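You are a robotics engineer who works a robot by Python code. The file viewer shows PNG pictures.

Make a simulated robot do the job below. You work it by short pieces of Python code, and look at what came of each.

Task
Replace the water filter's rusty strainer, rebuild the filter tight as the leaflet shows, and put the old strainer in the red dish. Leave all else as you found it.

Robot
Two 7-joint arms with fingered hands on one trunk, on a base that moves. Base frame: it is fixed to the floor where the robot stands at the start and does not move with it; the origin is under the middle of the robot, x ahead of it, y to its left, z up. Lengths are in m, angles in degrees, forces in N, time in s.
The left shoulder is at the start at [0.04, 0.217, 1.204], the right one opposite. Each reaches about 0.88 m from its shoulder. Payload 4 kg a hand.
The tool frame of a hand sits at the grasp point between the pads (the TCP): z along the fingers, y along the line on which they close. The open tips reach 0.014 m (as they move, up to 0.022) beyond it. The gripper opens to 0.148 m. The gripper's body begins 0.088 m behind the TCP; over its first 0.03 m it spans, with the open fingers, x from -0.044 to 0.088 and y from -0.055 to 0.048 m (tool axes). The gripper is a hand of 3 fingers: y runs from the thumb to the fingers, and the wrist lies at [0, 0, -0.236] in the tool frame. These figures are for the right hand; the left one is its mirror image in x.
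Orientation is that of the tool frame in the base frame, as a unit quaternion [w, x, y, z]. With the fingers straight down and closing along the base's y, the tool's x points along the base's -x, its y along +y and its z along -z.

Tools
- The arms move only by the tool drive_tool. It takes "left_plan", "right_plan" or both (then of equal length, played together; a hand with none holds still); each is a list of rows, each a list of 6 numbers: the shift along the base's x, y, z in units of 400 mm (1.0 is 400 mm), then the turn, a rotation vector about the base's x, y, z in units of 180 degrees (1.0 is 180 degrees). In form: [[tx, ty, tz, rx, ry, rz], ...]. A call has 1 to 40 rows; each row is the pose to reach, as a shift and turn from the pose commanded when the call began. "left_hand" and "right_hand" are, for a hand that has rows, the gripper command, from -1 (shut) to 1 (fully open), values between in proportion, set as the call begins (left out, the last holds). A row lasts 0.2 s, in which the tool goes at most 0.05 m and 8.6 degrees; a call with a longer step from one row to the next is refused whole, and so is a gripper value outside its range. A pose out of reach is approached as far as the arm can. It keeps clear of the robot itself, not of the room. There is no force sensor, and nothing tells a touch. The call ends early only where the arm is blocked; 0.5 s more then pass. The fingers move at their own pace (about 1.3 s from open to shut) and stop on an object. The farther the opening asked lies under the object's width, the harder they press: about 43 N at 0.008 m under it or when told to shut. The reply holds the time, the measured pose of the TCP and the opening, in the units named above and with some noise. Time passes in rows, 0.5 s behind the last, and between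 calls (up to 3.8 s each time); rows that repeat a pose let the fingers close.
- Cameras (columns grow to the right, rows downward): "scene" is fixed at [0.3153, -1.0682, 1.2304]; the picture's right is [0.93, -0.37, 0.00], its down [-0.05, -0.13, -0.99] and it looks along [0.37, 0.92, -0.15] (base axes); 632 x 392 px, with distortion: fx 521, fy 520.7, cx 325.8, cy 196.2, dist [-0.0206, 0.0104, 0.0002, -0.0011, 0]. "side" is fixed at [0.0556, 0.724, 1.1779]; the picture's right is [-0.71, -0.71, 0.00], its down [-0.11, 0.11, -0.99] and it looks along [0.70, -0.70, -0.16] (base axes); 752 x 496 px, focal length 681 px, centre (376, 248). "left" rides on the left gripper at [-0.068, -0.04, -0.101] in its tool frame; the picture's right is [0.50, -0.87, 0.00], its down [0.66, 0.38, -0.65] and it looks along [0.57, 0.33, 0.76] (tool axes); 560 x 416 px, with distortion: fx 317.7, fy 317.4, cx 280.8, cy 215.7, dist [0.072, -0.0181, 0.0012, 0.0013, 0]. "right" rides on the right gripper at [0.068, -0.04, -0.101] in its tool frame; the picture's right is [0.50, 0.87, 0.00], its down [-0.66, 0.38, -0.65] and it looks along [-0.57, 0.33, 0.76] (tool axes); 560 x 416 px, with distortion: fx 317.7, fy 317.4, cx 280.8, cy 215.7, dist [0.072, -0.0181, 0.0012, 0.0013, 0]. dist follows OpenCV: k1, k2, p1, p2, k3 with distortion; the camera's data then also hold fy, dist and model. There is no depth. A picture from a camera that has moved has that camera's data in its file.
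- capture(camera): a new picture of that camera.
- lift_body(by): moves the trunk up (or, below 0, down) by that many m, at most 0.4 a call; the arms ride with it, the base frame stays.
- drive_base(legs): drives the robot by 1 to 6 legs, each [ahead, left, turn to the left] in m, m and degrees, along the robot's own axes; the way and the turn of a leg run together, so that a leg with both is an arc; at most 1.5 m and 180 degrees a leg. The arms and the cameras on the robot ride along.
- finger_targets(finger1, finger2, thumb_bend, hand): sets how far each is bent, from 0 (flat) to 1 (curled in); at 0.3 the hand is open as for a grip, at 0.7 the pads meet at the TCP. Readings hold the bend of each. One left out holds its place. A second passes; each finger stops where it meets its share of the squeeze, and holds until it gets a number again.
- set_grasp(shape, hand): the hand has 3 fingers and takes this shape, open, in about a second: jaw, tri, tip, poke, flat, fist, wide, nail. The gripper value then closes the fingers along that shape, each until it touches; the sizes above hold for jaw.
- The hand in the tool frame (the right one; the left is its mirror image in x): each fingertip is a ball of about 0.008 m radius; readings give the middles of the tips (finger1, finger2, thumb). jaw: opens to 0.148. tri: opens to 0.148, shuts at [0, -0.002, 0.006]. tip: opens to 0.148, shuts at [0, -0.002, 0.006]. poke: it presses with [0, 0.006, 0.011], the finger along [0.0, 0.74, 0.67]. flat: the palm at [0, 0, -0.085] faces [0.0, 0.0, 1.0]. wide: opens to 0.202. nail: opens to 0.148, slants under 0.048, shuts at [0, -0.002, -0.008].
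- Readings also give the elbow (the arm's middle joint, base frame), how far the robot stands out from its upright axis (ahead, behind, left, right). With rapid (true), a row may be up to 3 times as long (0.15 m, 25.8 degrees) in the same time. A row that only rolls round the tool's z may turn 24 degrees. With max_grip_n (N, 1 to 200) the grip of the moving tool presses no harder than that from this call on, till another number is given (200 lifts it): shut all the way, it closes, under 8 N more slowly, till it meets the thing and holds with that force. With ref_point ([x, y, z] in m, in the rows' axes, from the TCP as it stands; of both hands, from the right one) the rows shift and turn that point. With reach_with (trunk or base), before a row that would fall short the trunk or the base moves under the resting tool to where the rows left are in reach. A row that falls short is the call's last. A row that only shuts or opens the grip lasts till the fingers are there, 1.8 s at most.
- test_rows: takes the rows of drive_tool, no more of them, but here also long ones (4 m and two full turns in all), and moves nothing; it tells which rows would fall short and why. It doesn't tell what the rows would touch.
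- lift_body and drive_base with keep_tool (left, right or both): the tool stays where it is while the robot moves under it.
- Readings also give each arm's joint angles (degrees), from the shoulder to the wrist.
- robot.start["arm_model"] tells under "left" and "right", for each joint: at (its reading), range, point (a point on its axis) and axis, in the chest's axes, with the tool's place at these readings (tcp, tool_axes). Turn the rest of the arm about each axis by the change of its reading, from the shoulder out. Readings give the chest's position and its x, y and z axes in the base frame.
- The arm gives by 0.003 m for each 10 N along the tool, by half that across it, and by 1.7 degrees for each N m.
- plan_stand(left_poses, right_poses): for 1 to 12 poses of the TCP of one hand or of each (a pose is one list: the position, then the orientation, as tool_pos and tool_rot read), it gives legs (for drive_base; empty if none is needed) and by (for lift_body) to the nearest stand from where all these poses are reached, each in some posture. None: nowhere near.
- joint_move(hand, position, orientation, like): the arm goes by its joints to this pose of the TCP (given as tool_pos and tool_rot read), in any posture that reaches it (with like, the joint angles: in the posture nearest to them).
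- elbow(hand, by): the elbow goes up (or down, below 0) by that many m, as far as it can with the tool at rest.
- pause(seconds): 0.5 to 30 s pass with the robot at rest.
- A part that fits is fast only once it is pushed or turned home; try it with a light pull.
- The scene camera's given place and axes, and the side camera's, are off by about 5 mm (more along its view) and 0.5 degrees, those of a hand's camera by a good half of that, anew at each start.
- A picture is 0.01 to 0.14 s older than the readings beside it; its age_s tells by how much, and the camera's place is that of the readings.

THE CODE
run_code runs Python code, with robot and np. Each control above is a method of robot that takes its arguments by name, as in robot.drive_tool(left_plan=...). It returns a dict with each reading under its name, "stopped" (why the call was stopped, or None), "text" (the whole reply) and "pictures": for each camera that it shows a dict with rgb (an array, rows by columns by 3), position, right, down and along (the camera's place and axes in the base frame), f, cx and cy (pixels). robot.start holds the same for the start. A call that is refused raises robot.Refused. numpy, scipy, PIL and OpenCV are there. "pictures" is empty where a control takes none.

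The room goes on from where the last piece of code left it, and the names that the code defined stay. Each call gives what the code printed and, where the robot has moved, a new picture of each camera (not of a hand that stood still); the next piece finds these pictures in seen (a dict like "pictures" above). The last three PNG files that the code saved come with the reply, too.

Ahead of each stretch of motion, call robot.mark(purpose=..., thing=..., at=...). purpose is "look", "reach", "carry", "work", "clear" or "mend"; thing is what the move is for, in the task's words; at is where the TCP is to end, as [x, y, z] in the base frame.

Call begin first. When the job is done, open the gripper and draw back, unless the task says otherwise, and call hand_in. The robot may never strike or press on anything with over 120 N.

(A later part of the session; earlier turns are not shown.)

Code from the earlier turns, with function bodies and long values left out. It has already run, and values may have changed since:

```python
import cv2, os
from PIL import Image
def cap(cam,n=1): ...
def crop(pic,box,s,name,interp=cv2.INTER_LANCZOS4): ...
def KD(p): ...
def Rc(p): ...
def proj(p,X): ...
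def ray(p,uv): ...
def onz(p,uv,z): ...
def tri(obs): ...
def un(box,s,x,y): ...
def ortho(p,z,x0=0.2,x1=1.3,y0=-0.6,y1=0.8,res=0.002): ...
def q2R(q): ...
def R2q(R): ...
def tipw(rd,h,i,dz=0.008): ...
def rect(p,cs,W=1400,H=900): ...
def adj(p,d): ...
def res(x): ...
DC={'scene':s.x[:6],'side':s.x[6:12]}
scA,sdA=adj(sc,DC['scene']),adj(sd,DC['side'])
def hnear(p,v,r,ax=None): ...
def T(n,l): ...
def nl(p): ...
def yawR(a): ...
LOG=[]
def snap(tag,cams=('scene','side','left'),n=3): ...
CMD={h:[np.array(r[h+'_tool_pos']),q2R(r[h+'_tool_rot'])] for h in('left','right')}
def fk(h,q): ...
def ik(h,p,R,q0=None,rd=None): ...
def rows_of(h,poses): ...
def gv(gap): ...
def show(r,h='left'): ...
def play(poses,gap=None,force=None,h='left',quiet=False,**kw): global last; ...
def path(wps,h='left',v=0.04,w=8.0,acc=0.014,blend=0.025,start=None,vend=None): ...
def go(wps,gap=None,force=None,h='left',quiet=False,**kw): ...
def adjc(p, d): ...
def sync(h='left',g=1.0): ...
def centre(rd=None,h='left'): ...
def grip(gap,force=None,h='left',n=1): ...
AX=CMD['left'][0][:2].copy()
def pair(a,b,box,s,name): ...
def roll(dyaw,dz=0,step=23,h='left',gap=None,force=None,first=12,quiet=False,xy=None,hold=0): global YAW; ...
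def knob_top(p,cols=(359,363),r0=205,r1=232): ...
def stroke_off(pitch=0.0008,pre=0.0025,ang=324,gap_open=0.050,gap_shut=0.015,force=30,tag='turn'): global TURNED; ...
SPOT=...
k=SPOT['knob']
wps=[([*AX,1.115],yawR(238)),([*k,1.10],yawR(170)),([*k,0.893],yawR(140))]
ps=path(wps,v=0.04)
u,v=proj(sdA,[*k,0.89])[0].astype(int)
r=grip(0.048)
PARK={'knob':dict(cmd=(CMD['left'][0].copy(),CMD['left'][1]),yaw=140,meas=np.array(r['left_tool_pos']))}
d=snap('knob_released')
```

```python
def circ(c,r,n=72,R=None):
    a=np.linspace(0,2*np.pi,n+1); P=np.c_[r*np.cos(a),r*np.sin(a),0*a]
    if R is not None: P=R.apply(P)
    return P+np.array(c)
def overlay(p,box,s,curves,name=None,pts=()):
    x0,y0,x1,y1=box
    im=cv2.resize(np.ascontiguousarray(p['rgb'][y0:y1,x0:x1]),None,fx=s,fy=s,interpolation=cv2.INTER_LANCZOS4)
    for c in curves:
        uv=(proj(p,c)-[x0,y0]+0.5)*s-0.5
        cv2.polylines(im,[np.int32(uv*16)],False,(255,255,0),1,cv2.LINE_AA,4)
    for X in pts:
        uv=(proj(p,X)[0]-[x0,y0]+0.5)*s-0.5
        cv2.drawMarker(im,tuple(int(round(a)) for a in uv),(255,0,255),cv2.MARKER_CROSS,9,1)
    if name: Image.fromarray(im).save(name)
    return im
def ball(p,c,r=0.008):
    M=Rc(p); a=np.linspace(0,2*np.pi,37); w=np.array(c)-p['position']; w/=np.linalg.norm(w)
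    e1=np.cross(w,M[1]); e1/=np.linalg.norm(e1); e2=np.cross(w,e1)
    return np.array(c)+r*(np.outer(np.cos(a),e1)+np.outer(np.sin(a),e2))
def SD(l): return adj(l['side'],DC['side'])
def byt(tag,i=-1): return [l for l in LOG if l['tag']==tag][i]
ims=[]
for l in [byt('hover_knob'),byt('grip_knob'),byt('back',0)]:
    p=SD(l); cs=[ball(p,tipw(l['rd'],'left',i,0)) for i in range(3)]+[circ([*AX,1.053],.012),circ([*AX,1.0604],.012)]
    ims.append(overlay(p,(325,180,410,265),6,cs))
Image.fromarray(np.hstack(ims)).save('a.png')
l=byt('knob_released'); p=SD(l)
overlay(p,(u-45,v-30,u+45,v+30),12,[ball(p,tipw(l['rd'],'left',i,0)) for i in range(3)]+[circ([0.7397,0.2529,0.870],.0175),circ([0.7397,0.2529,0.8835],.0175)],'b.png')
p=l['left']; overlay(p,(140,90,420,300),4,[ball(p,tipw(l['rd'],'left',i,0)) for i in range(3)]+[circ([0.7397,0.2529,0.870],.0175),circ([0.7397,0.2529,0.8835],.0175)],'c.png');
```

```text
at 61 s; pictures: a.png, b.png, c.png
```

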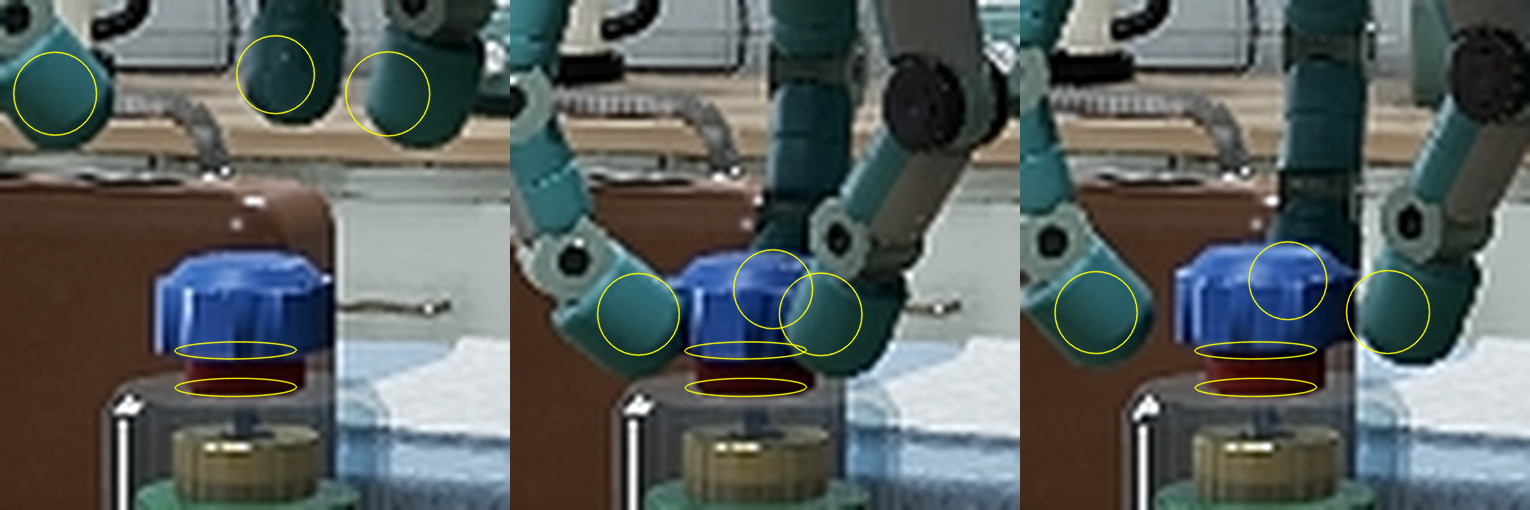

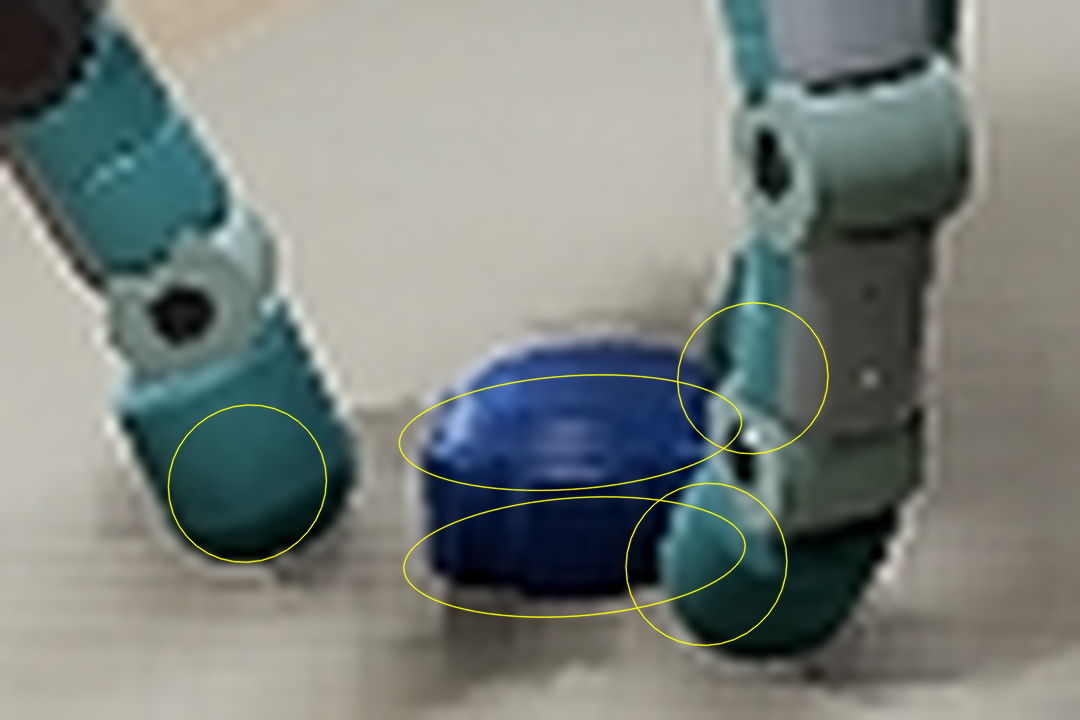

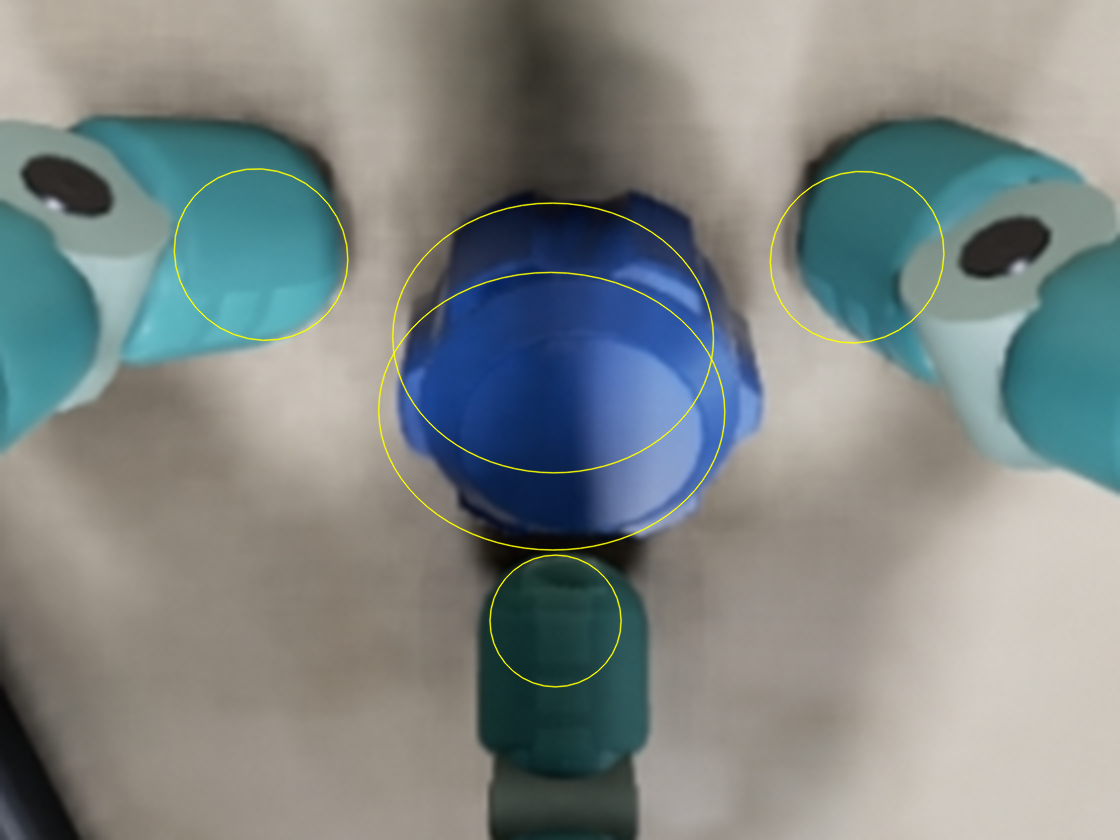

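```python
AX=np.array([0.6338,0.1653])
robot.mark(purpose="reach",thing="red washer",at=[*AX,1.068])
r=go([([*k,1.115],yawR(100)),([*AX,1.115],yawR(75)),([*AX,1.0675],yawR(75))],vend=0.008); YAW=75
d=snap('at_washer')
p=SD(d); overlay(p,(325,190,410,275),10,[],'a.png'); crop(d['left'],(160,40,400,280),4,'b.png')
```

```text
t 64.6 stop None pos [0.635  0.1646 1.07  ] err mm [ 1.2 -0.7  2.5] rot err [-0.1  0.1 -0.1] gap 0.0494 bend [0.57, 0.57, 0.56]
  q [105.1, 34.3, -93.5, 96.9, -115.0, 114.4, 9.7] tips [[-0.0283, 0.0153, 0.0059], [0.0276, 0.0155, 0.0068], [-0.0004, -0.0323, 0.0056]]
at 65 s; pictures: scene, left, side, a.png, b.png
```

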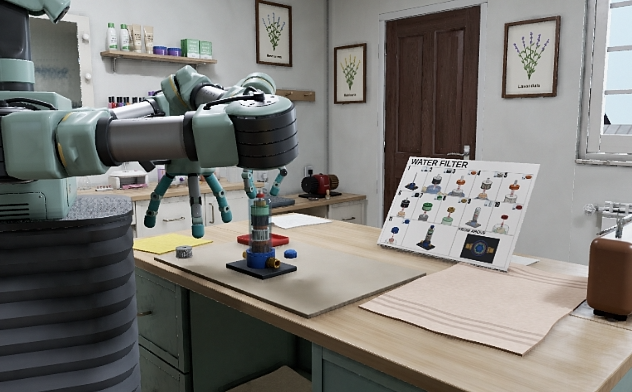

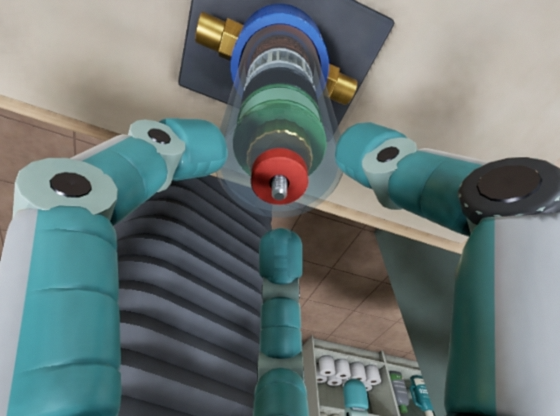

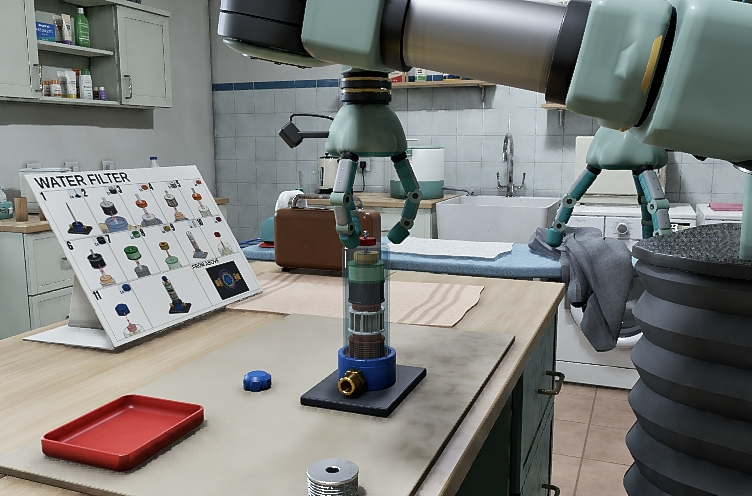

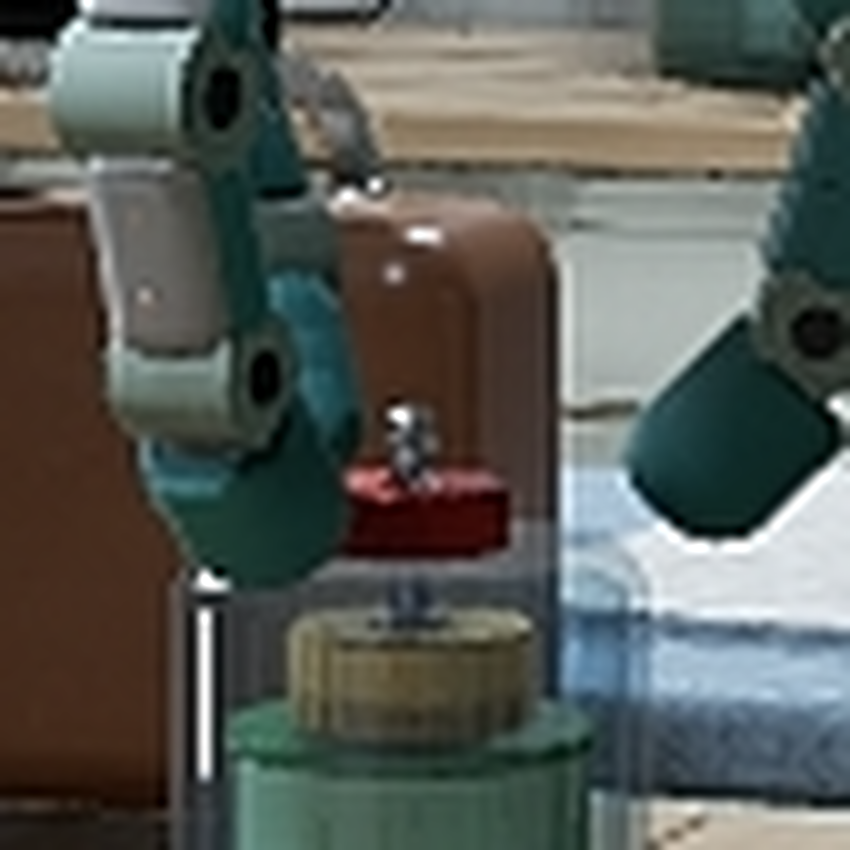

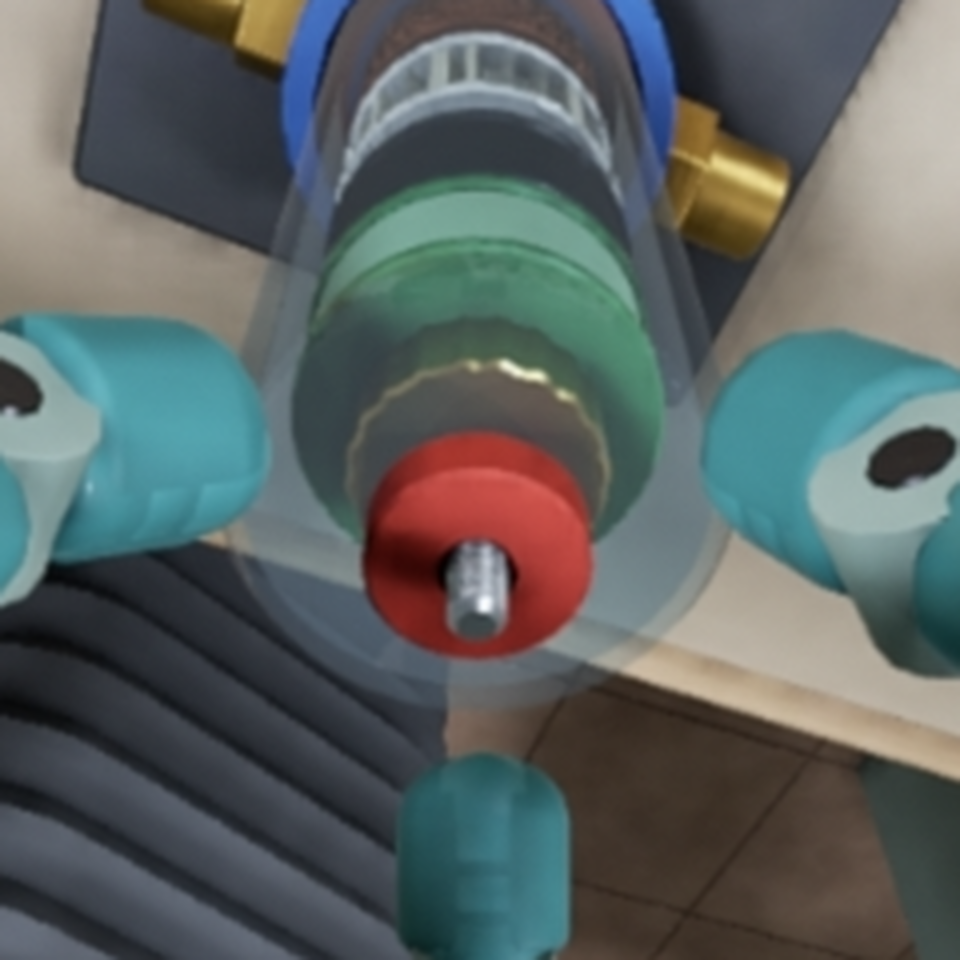

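```python
r=play([(np.r_[AX,1.0665],yawR(75))])
r=grip(0.010,12); centre()
d=snap('grip_washer')
p=SD(d); overlay(p,(325,190,410,275),10,[],'a.png'); crop(d['left'],(160,40,400,280),4,'b.png')
```

```text
t 65.0 stop None pos [0.6335 0.1648 1.0689] err mm [-0.3 -0.5  2.4] rot err [-0.1  0.1 -0.1] gap 0.0494 bend [0.57, 0.57, 0.56]
  q [104.9, 34.4, -93.5, 97.1, -115.1, 114.3, 9.9] tips [[-0.0283, 0.0153, 0.0059], [0.0276, 0.0155, 0.0068], [-0.0004, -0.0323, 0.0056]]
t 66.0 stop None pos [0.6336 0.165  1.069 ] err mm [-0.2 -0.3  2.5] rot err [-0.1  0.1 -0.1] gap 0.022 bend [0.66, 0.66, 0.64]
  q [104.9, 34.4, -93.5, 97.1, -115.1, 114.3, 9.9] tips [[-0.0149, 0.0087, 0.0044], [0.0156, 0.0084, 0.004], [-0.0001, -0.0184, 0.0051]]
  centre tool mm [ 0.3 -0.6  4.5] R mm 9.8 world [0.6341 0.1646 1.0645]
at 66 s; pictures: scene, left, side, a.png, b.png
```

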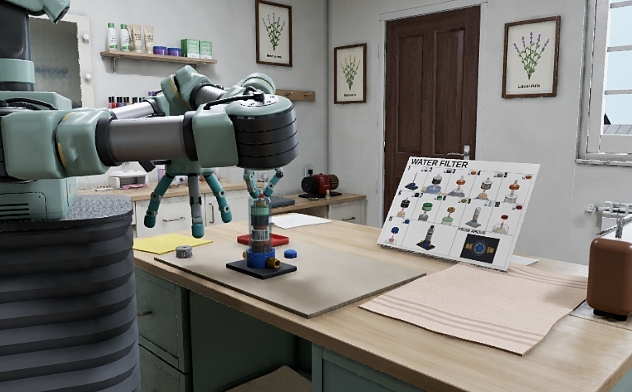

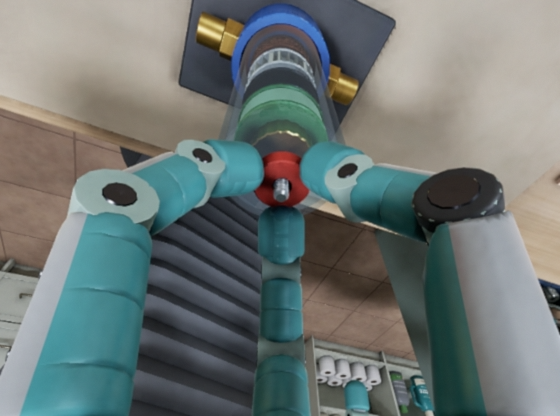

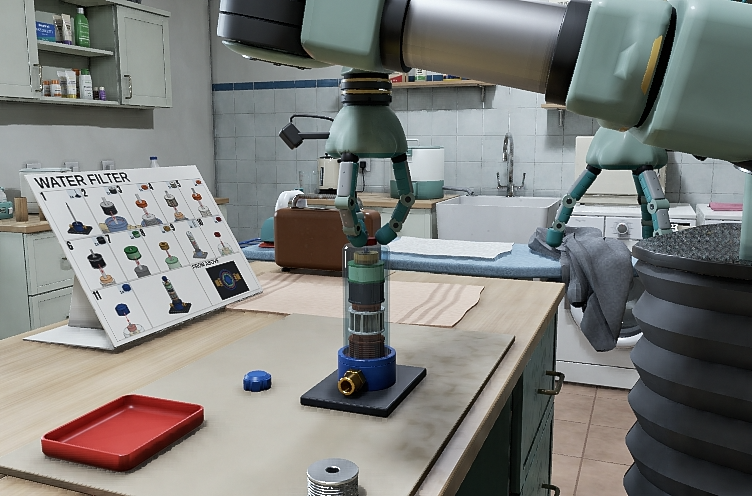

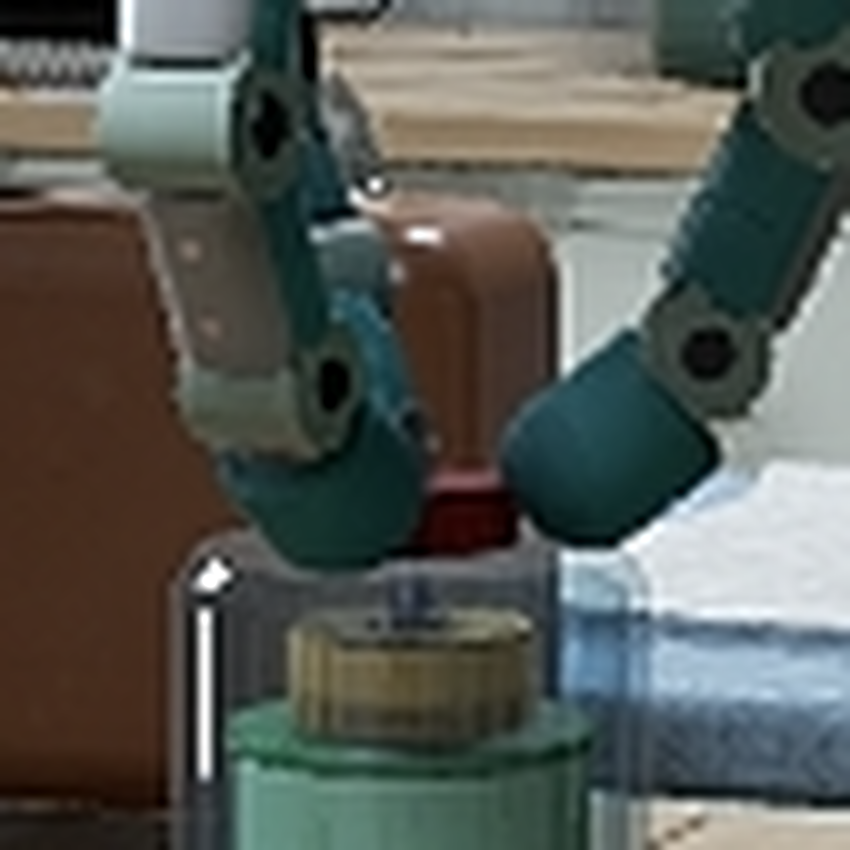

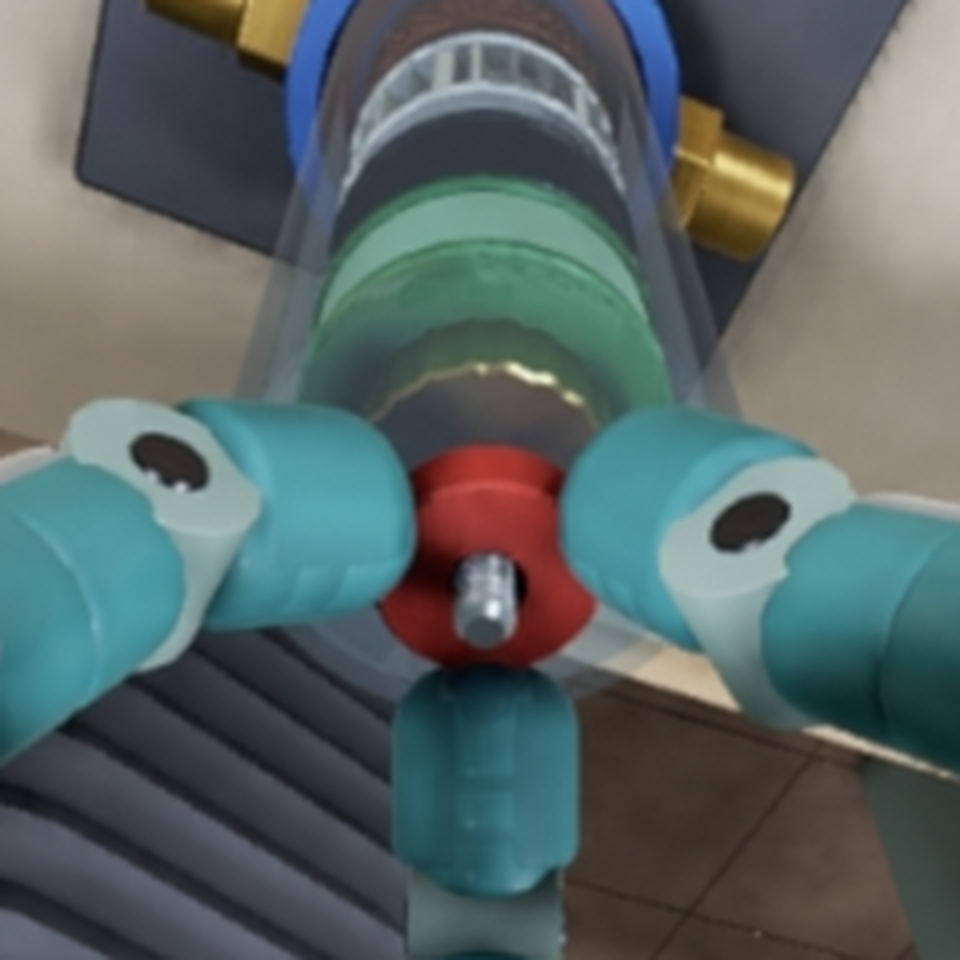

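```python
robot.mark(purpose="carry",thing="red washer",at=[*SPOT['washer'],0.884])
r=go([([*AX,1.0735],yawR(75))],v=0.004,acc=0.004); centre()
d=snap('lift_washer')
p=SD(d); overlay(p,(325,190,410,275),10,[],'a.png'); pair(LOG[-2]['left'],d['left'],(220,120,340,240),6,'b.png')
```

```text
t 67.1 stop None pos [0.6341 0.1644 1.074 ] err mm [ 0.3 -0.9  0.5] rot err [-0.1  0.1 -0.1] gap 0.022 bend [0.66, 0.66, 0.64]
  q [105.6, 34.3, -93.5, 96.7, -114.8, 114.8, 9.4] tips [[-0.0149, 0.0087, 0.0044], [0.0156, 0.0084, 0.004], [-0.0004, -0.0169, 0.0049]]
  centre tool mm [0.3 0.4 4.4] R mm 9.3 world [0.6337 0.1642 1.0696]
at 67 s; pictures: scene, left, side, a.png, b.png
```

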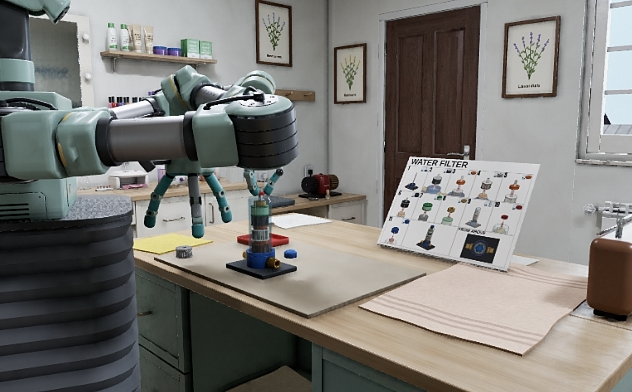

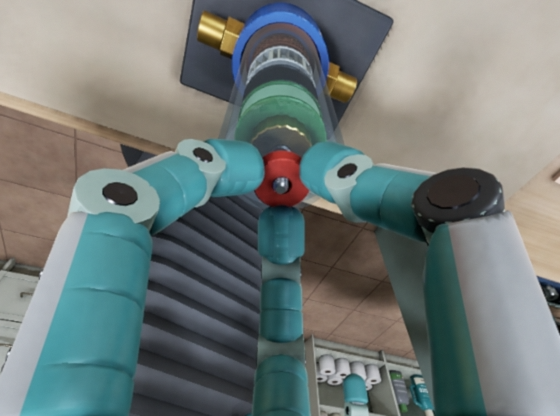

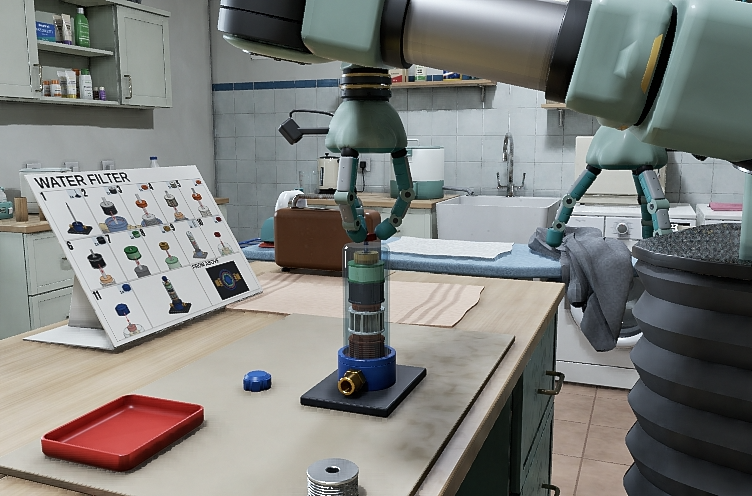

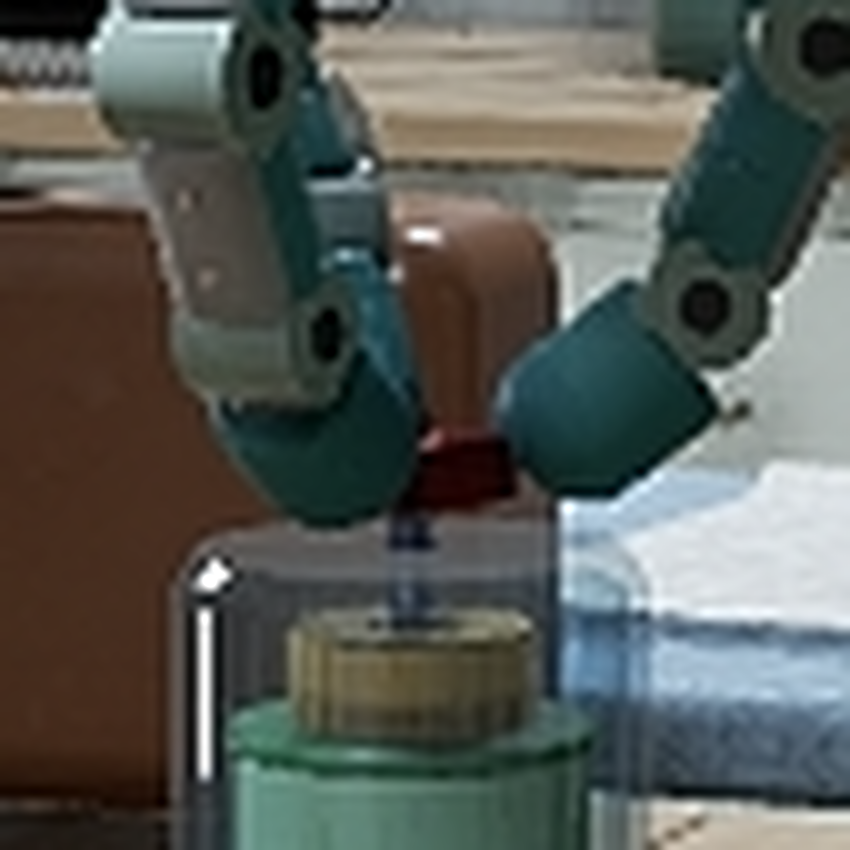

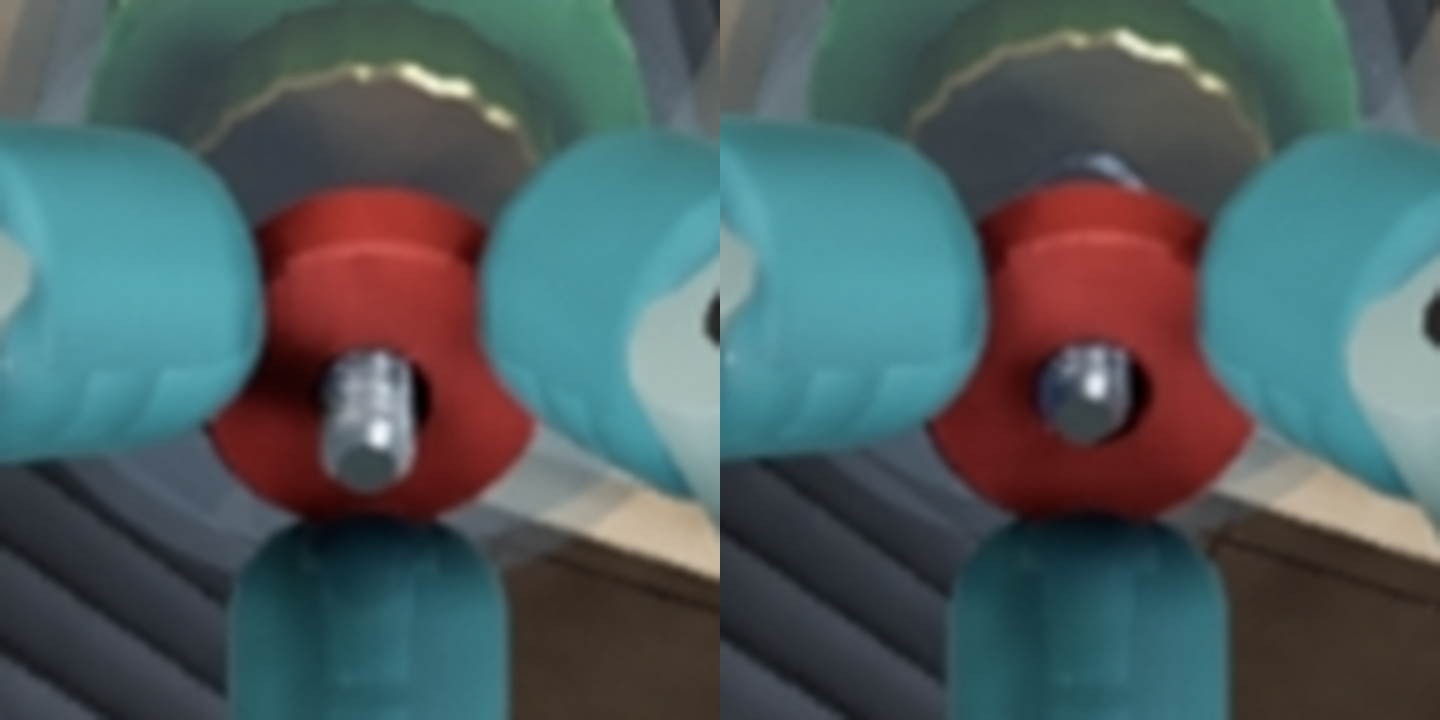

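```python
d2=snap('lift_washer2')
pair(d['left'],d2['left'],(240,135,320,220),9,'b.png')
```

```text
at 67 s; pictures: b.png
```

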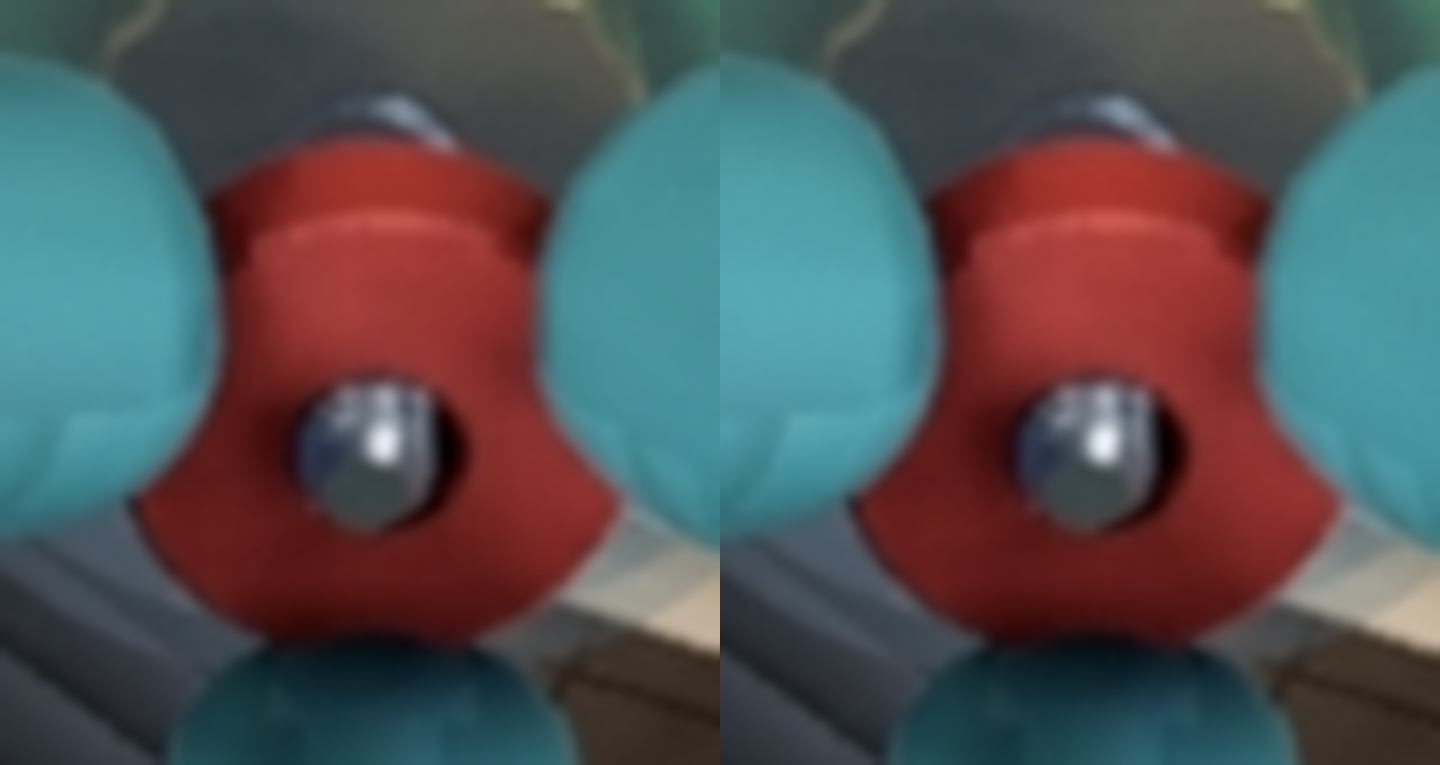

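```python
r=go([([0.6335,0.1656,1.0805],yawR(75))],v=0.003,acc=0.003); centre()
d2=snap('lift_washer2')
pair(d['left'],d2['left'],(240,135,320,220),9,'b.png'); overlay(SD(d2),(325,190,410,275),10,[],'a.png');
```

```text
t 68.1 stop None pos [0.6333 0.1652 1.0809] err mm [-0.2 -0.4  0.4] rot err [-0.1  0.1 -0.1] gap 0.0231 bend [0.65, 0.66, 0.64]
  q [106.4, 34.2, -93.5, 96.4, -114.4, 115.5, 8.9] tips [[-0.0149, 0.0087, 0.0044], [0.0156, 0.0084, 0.004], [0.0, -0.0189, 0.005]]
  centre tool mm [ 0.3 -0.9  4.5] R mm 10.0 world [0.6341 0.1647 1.0764]
at 68 s; pictures: scene, left, side, b.png, a.png
```

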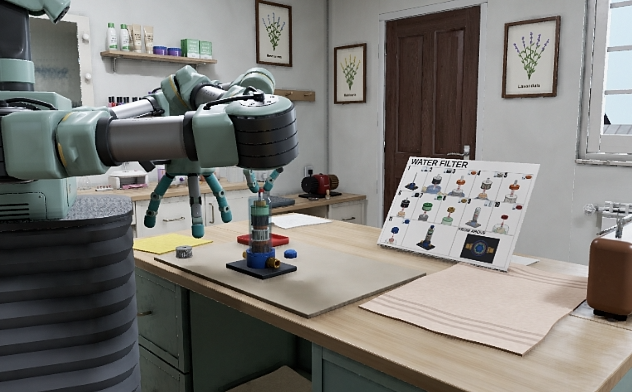

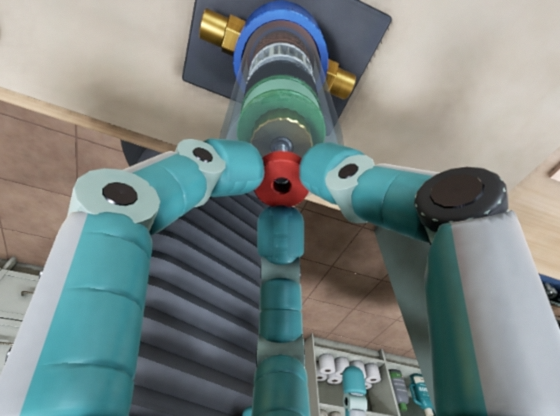

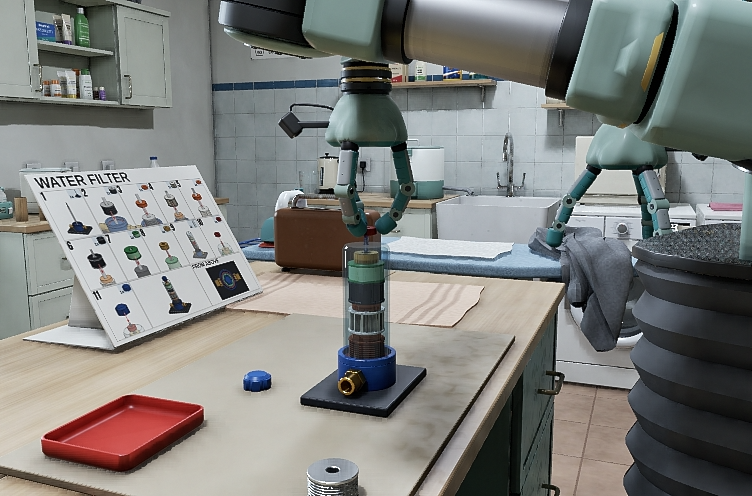

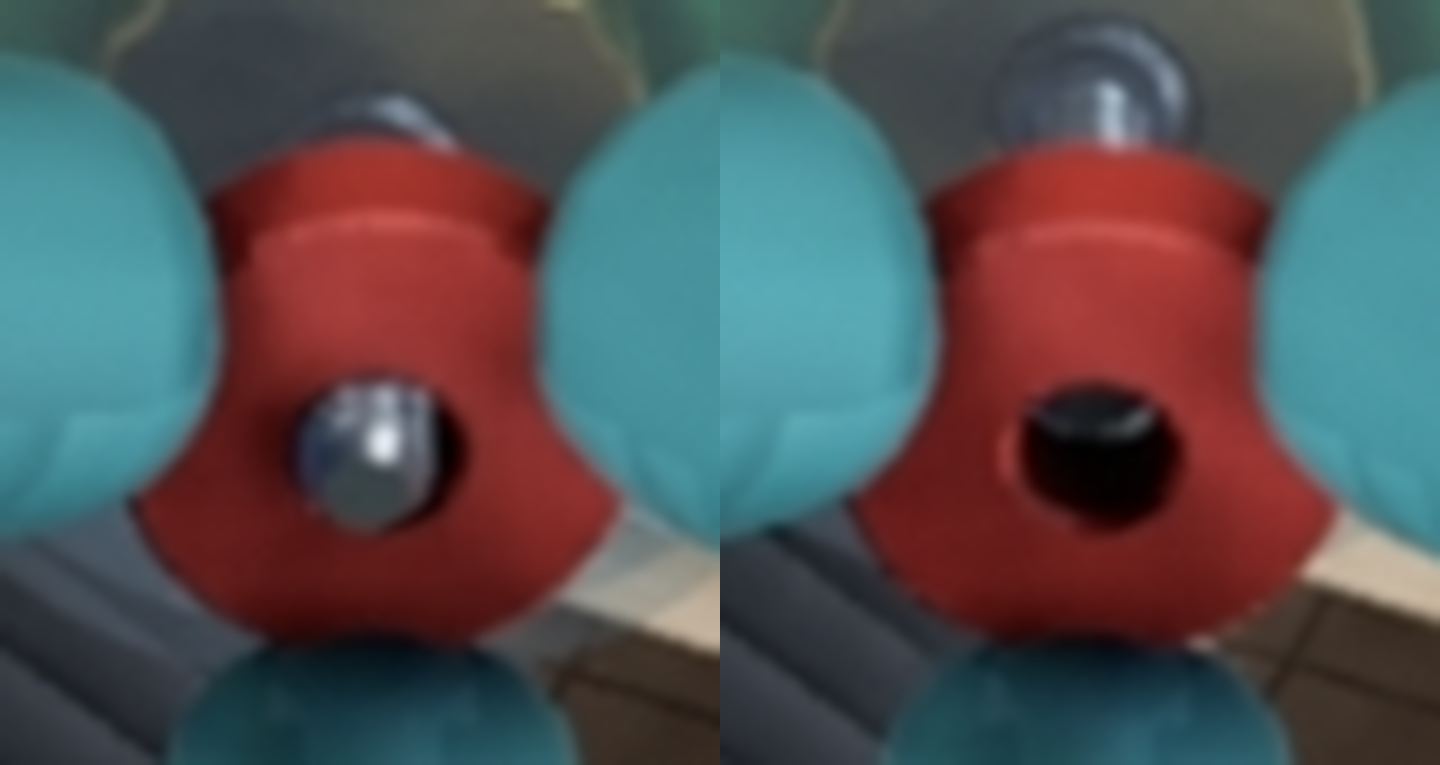

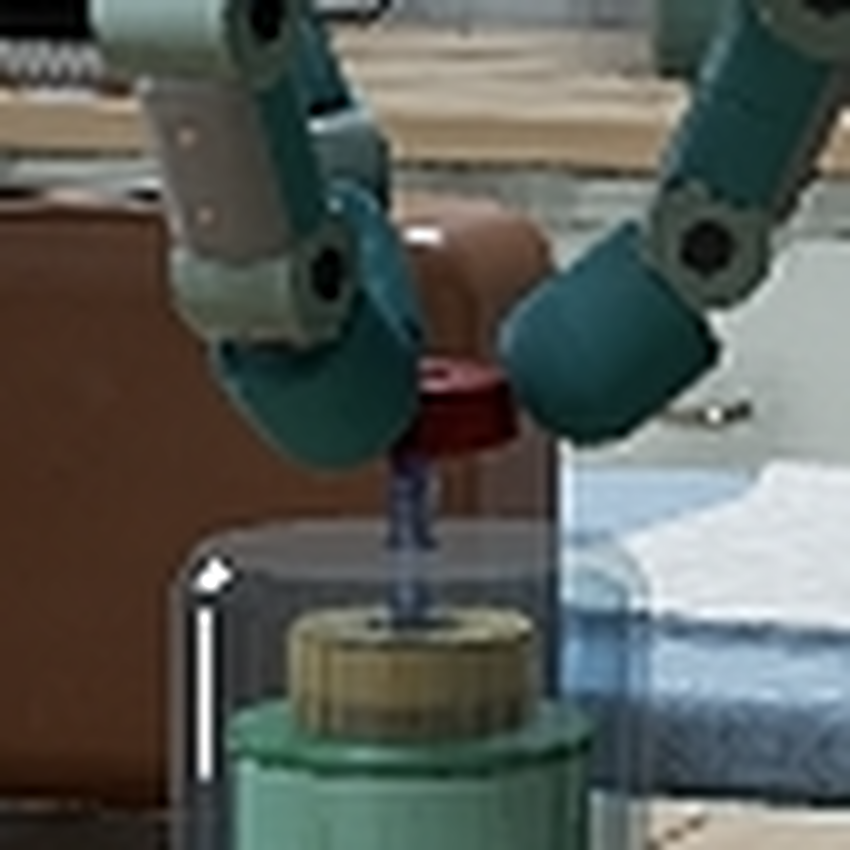

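```python
k=SPOT['washer']
r=go([([0.6335,0.1656,1.108],yawR(75)),([*k,1.09],yawR(75)),([*k,0.8832],yawR(75))],blend=0.04,vend=0.008)
d=snap('washer_down')
u,v=proj(sdA,[*k,0.88])[0].astype(int); crop(d['side'],(u-45,v-45,u+45,v+30),9,'a.png'); crop(d['left'],(200,100,360,260),6,'b.png')
```

```text
t 71.5 stop None pos [0.6557 0.311  0.8853] err mm [ 0.4 -1.1  2.1] rot err [-0.1 -0.1 -0.1] gap 0.0231 bend [0.66, 0.65, 0.64]
  q [86.5, 48.9, -99.3, 90.6, -120.5, 93.1, -0.6] tips [[-0.0149, 0.0087, 0.0044], [0.0156, 0.0084, 0.004], [0.0, -0.0189, 0.005]]
at 71 s; pictures: scene, left, side, a.png, b.png
```

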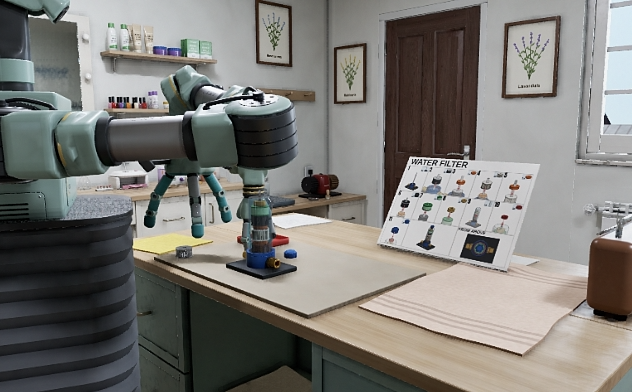

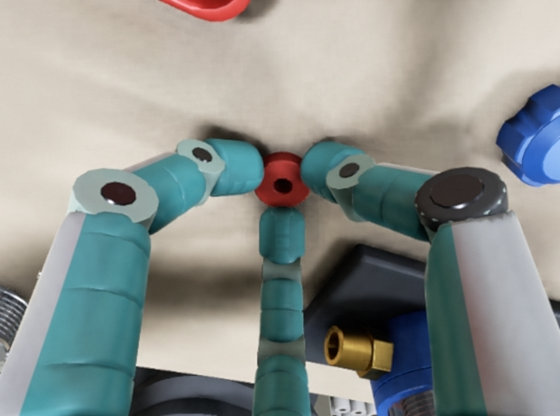

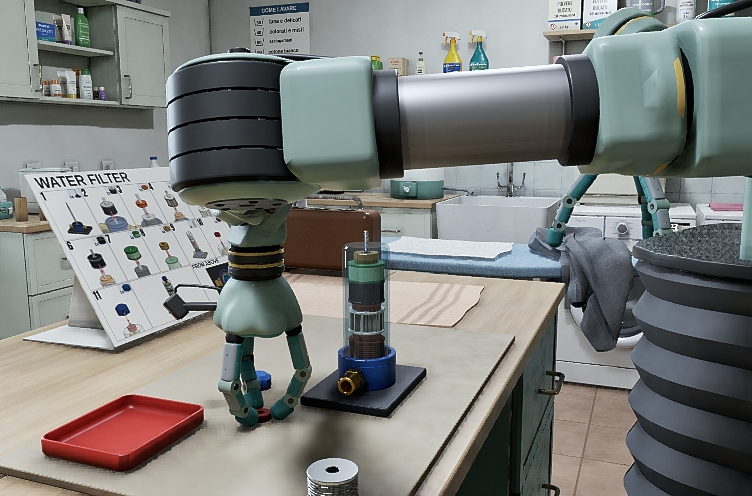

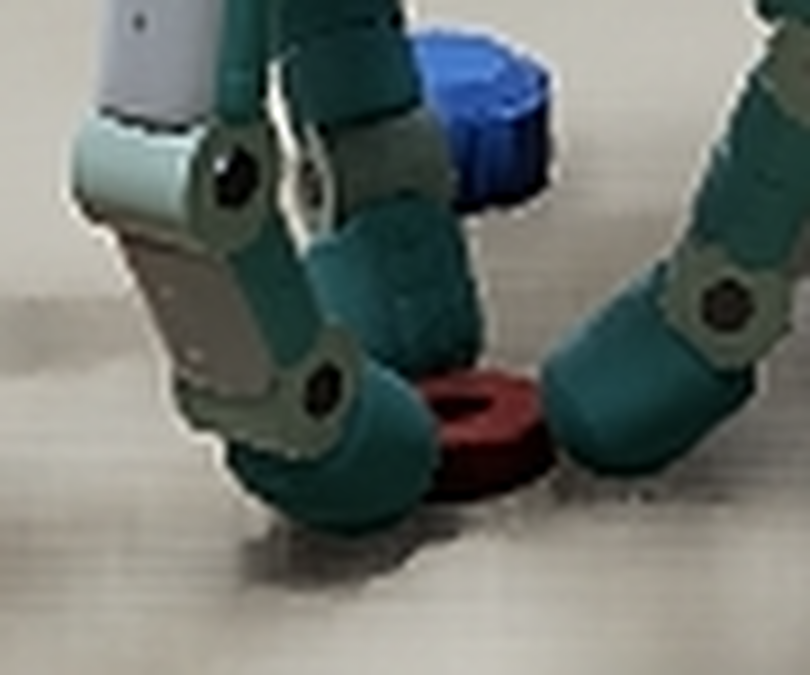

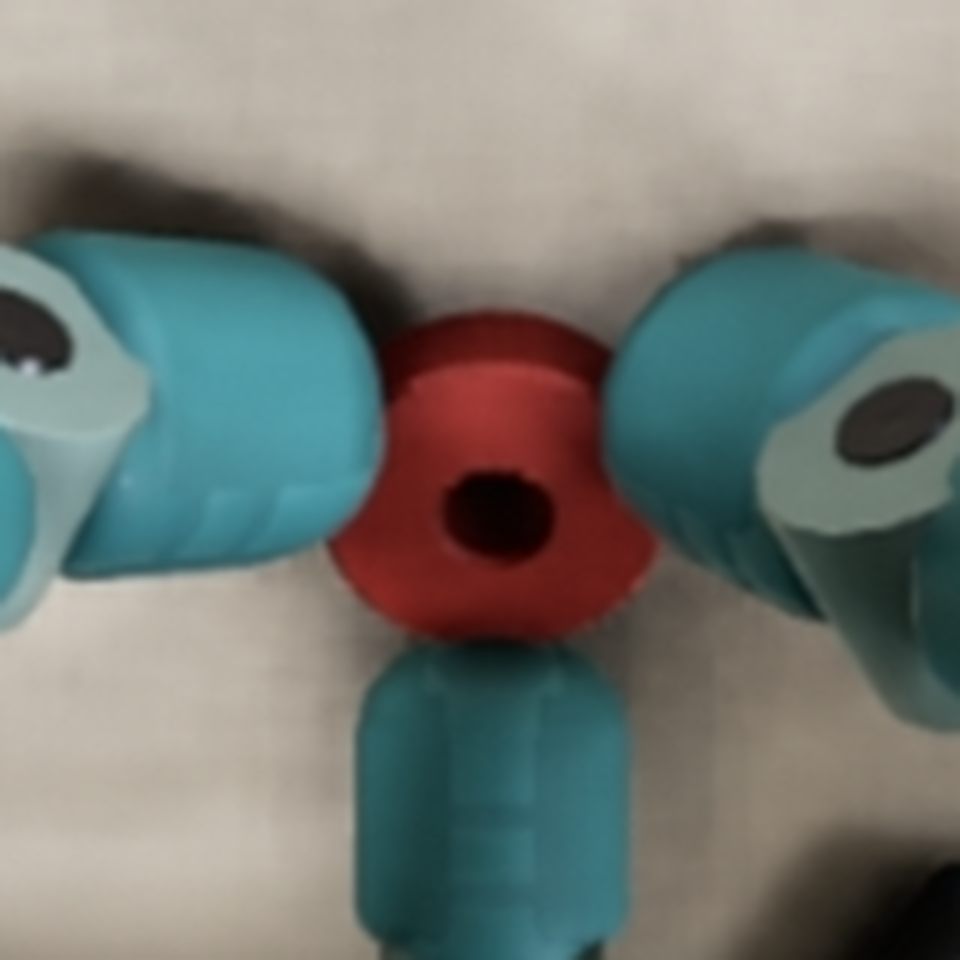

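```python
robot.mark(purpose="clear",thing="red washer",at=[*k,0.8832])
r=grip(0.040)
d=snap('washer_released'); PARK['washer']=dict(cmd=(CMD['left'][0].copy(),CMD['left'][1]),yaw=75,meas=np.array(r['left_tool_pos']),pic=d)
pair(LOG[-2]['left'],d['left'],(220,120,340,240),6,'b.png')
AX=np.array([0.6336,0.1655])
robot.mark(purpose="reach",thing="clear bowl",at=[*AX,1.04])
r=go([([*k,1.11],yawR(75)),([*AX,1.115],yawR(75)),([*AX,1.039],yawR(75))],gap=0.080,blend=0.035,vend=0.008)
d=snap('at_bowl')
r=grip(0.045,25); centre()
d=snap('grip_bowl')
overlay(SD(d),(305,190,430,300),8,[],'a.png');
```

```text
t 73.9 stop None pos [0.6558 0.3108 0.8861] err mm [ 0.5 -1.3  2.9] rot err [ 0.   0.2 -0.1] gap 0.0403 bend [0.59, 0.59, 0.59]
  q [86.5, 48.7, -99.4, 90.6, -120.5, 93.3, -0.5] tips [[-0.0251, 0.0143, 0.0062], [0.0251, 0.0142, 0.0055], [-0.0009, -0.0287, 0.0055]]
t 77.4 stop None pos [0.6331 0.165  1.0396] err mm [-0.5 -0.5  0.6] rot err [-0.1  0.1 -0.1] gap 0.0794 bend [0.48, 0.49, 0.49]
  q [102.1, 34.9, -94.0, 98.7, -116.2, 111.5, 12.2] tips [[-0.0418, 0.0237, 0.0063], [0.0412, 0.024, 0.006], [-0.0003, -0.0477, 0.0058]]
t 78.7 stop None pos [0.6332 0.1652 1.0414] err mm [-0.4 -0.3  2.4] rot err [-0.1  0.1 -0.1] gap 0.0518 bend [0.56, 0.58, 0.56]
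  q [102.1, 34.9, -94.0, 98.7, -116.3, 111.4, 12.2] tips [[-0.0305, 0.0164, 0.0053], [0.0277, 0.0169, 0.0049], [0.0005, -0.0332, 0.0046]]
  centre tool mm [-1.3  0.2  4.9] R mm 25.4 world [0.6333 0.1665 1.0365]
at 79 s; pictures: scene, left, side, b.png, a.png
```

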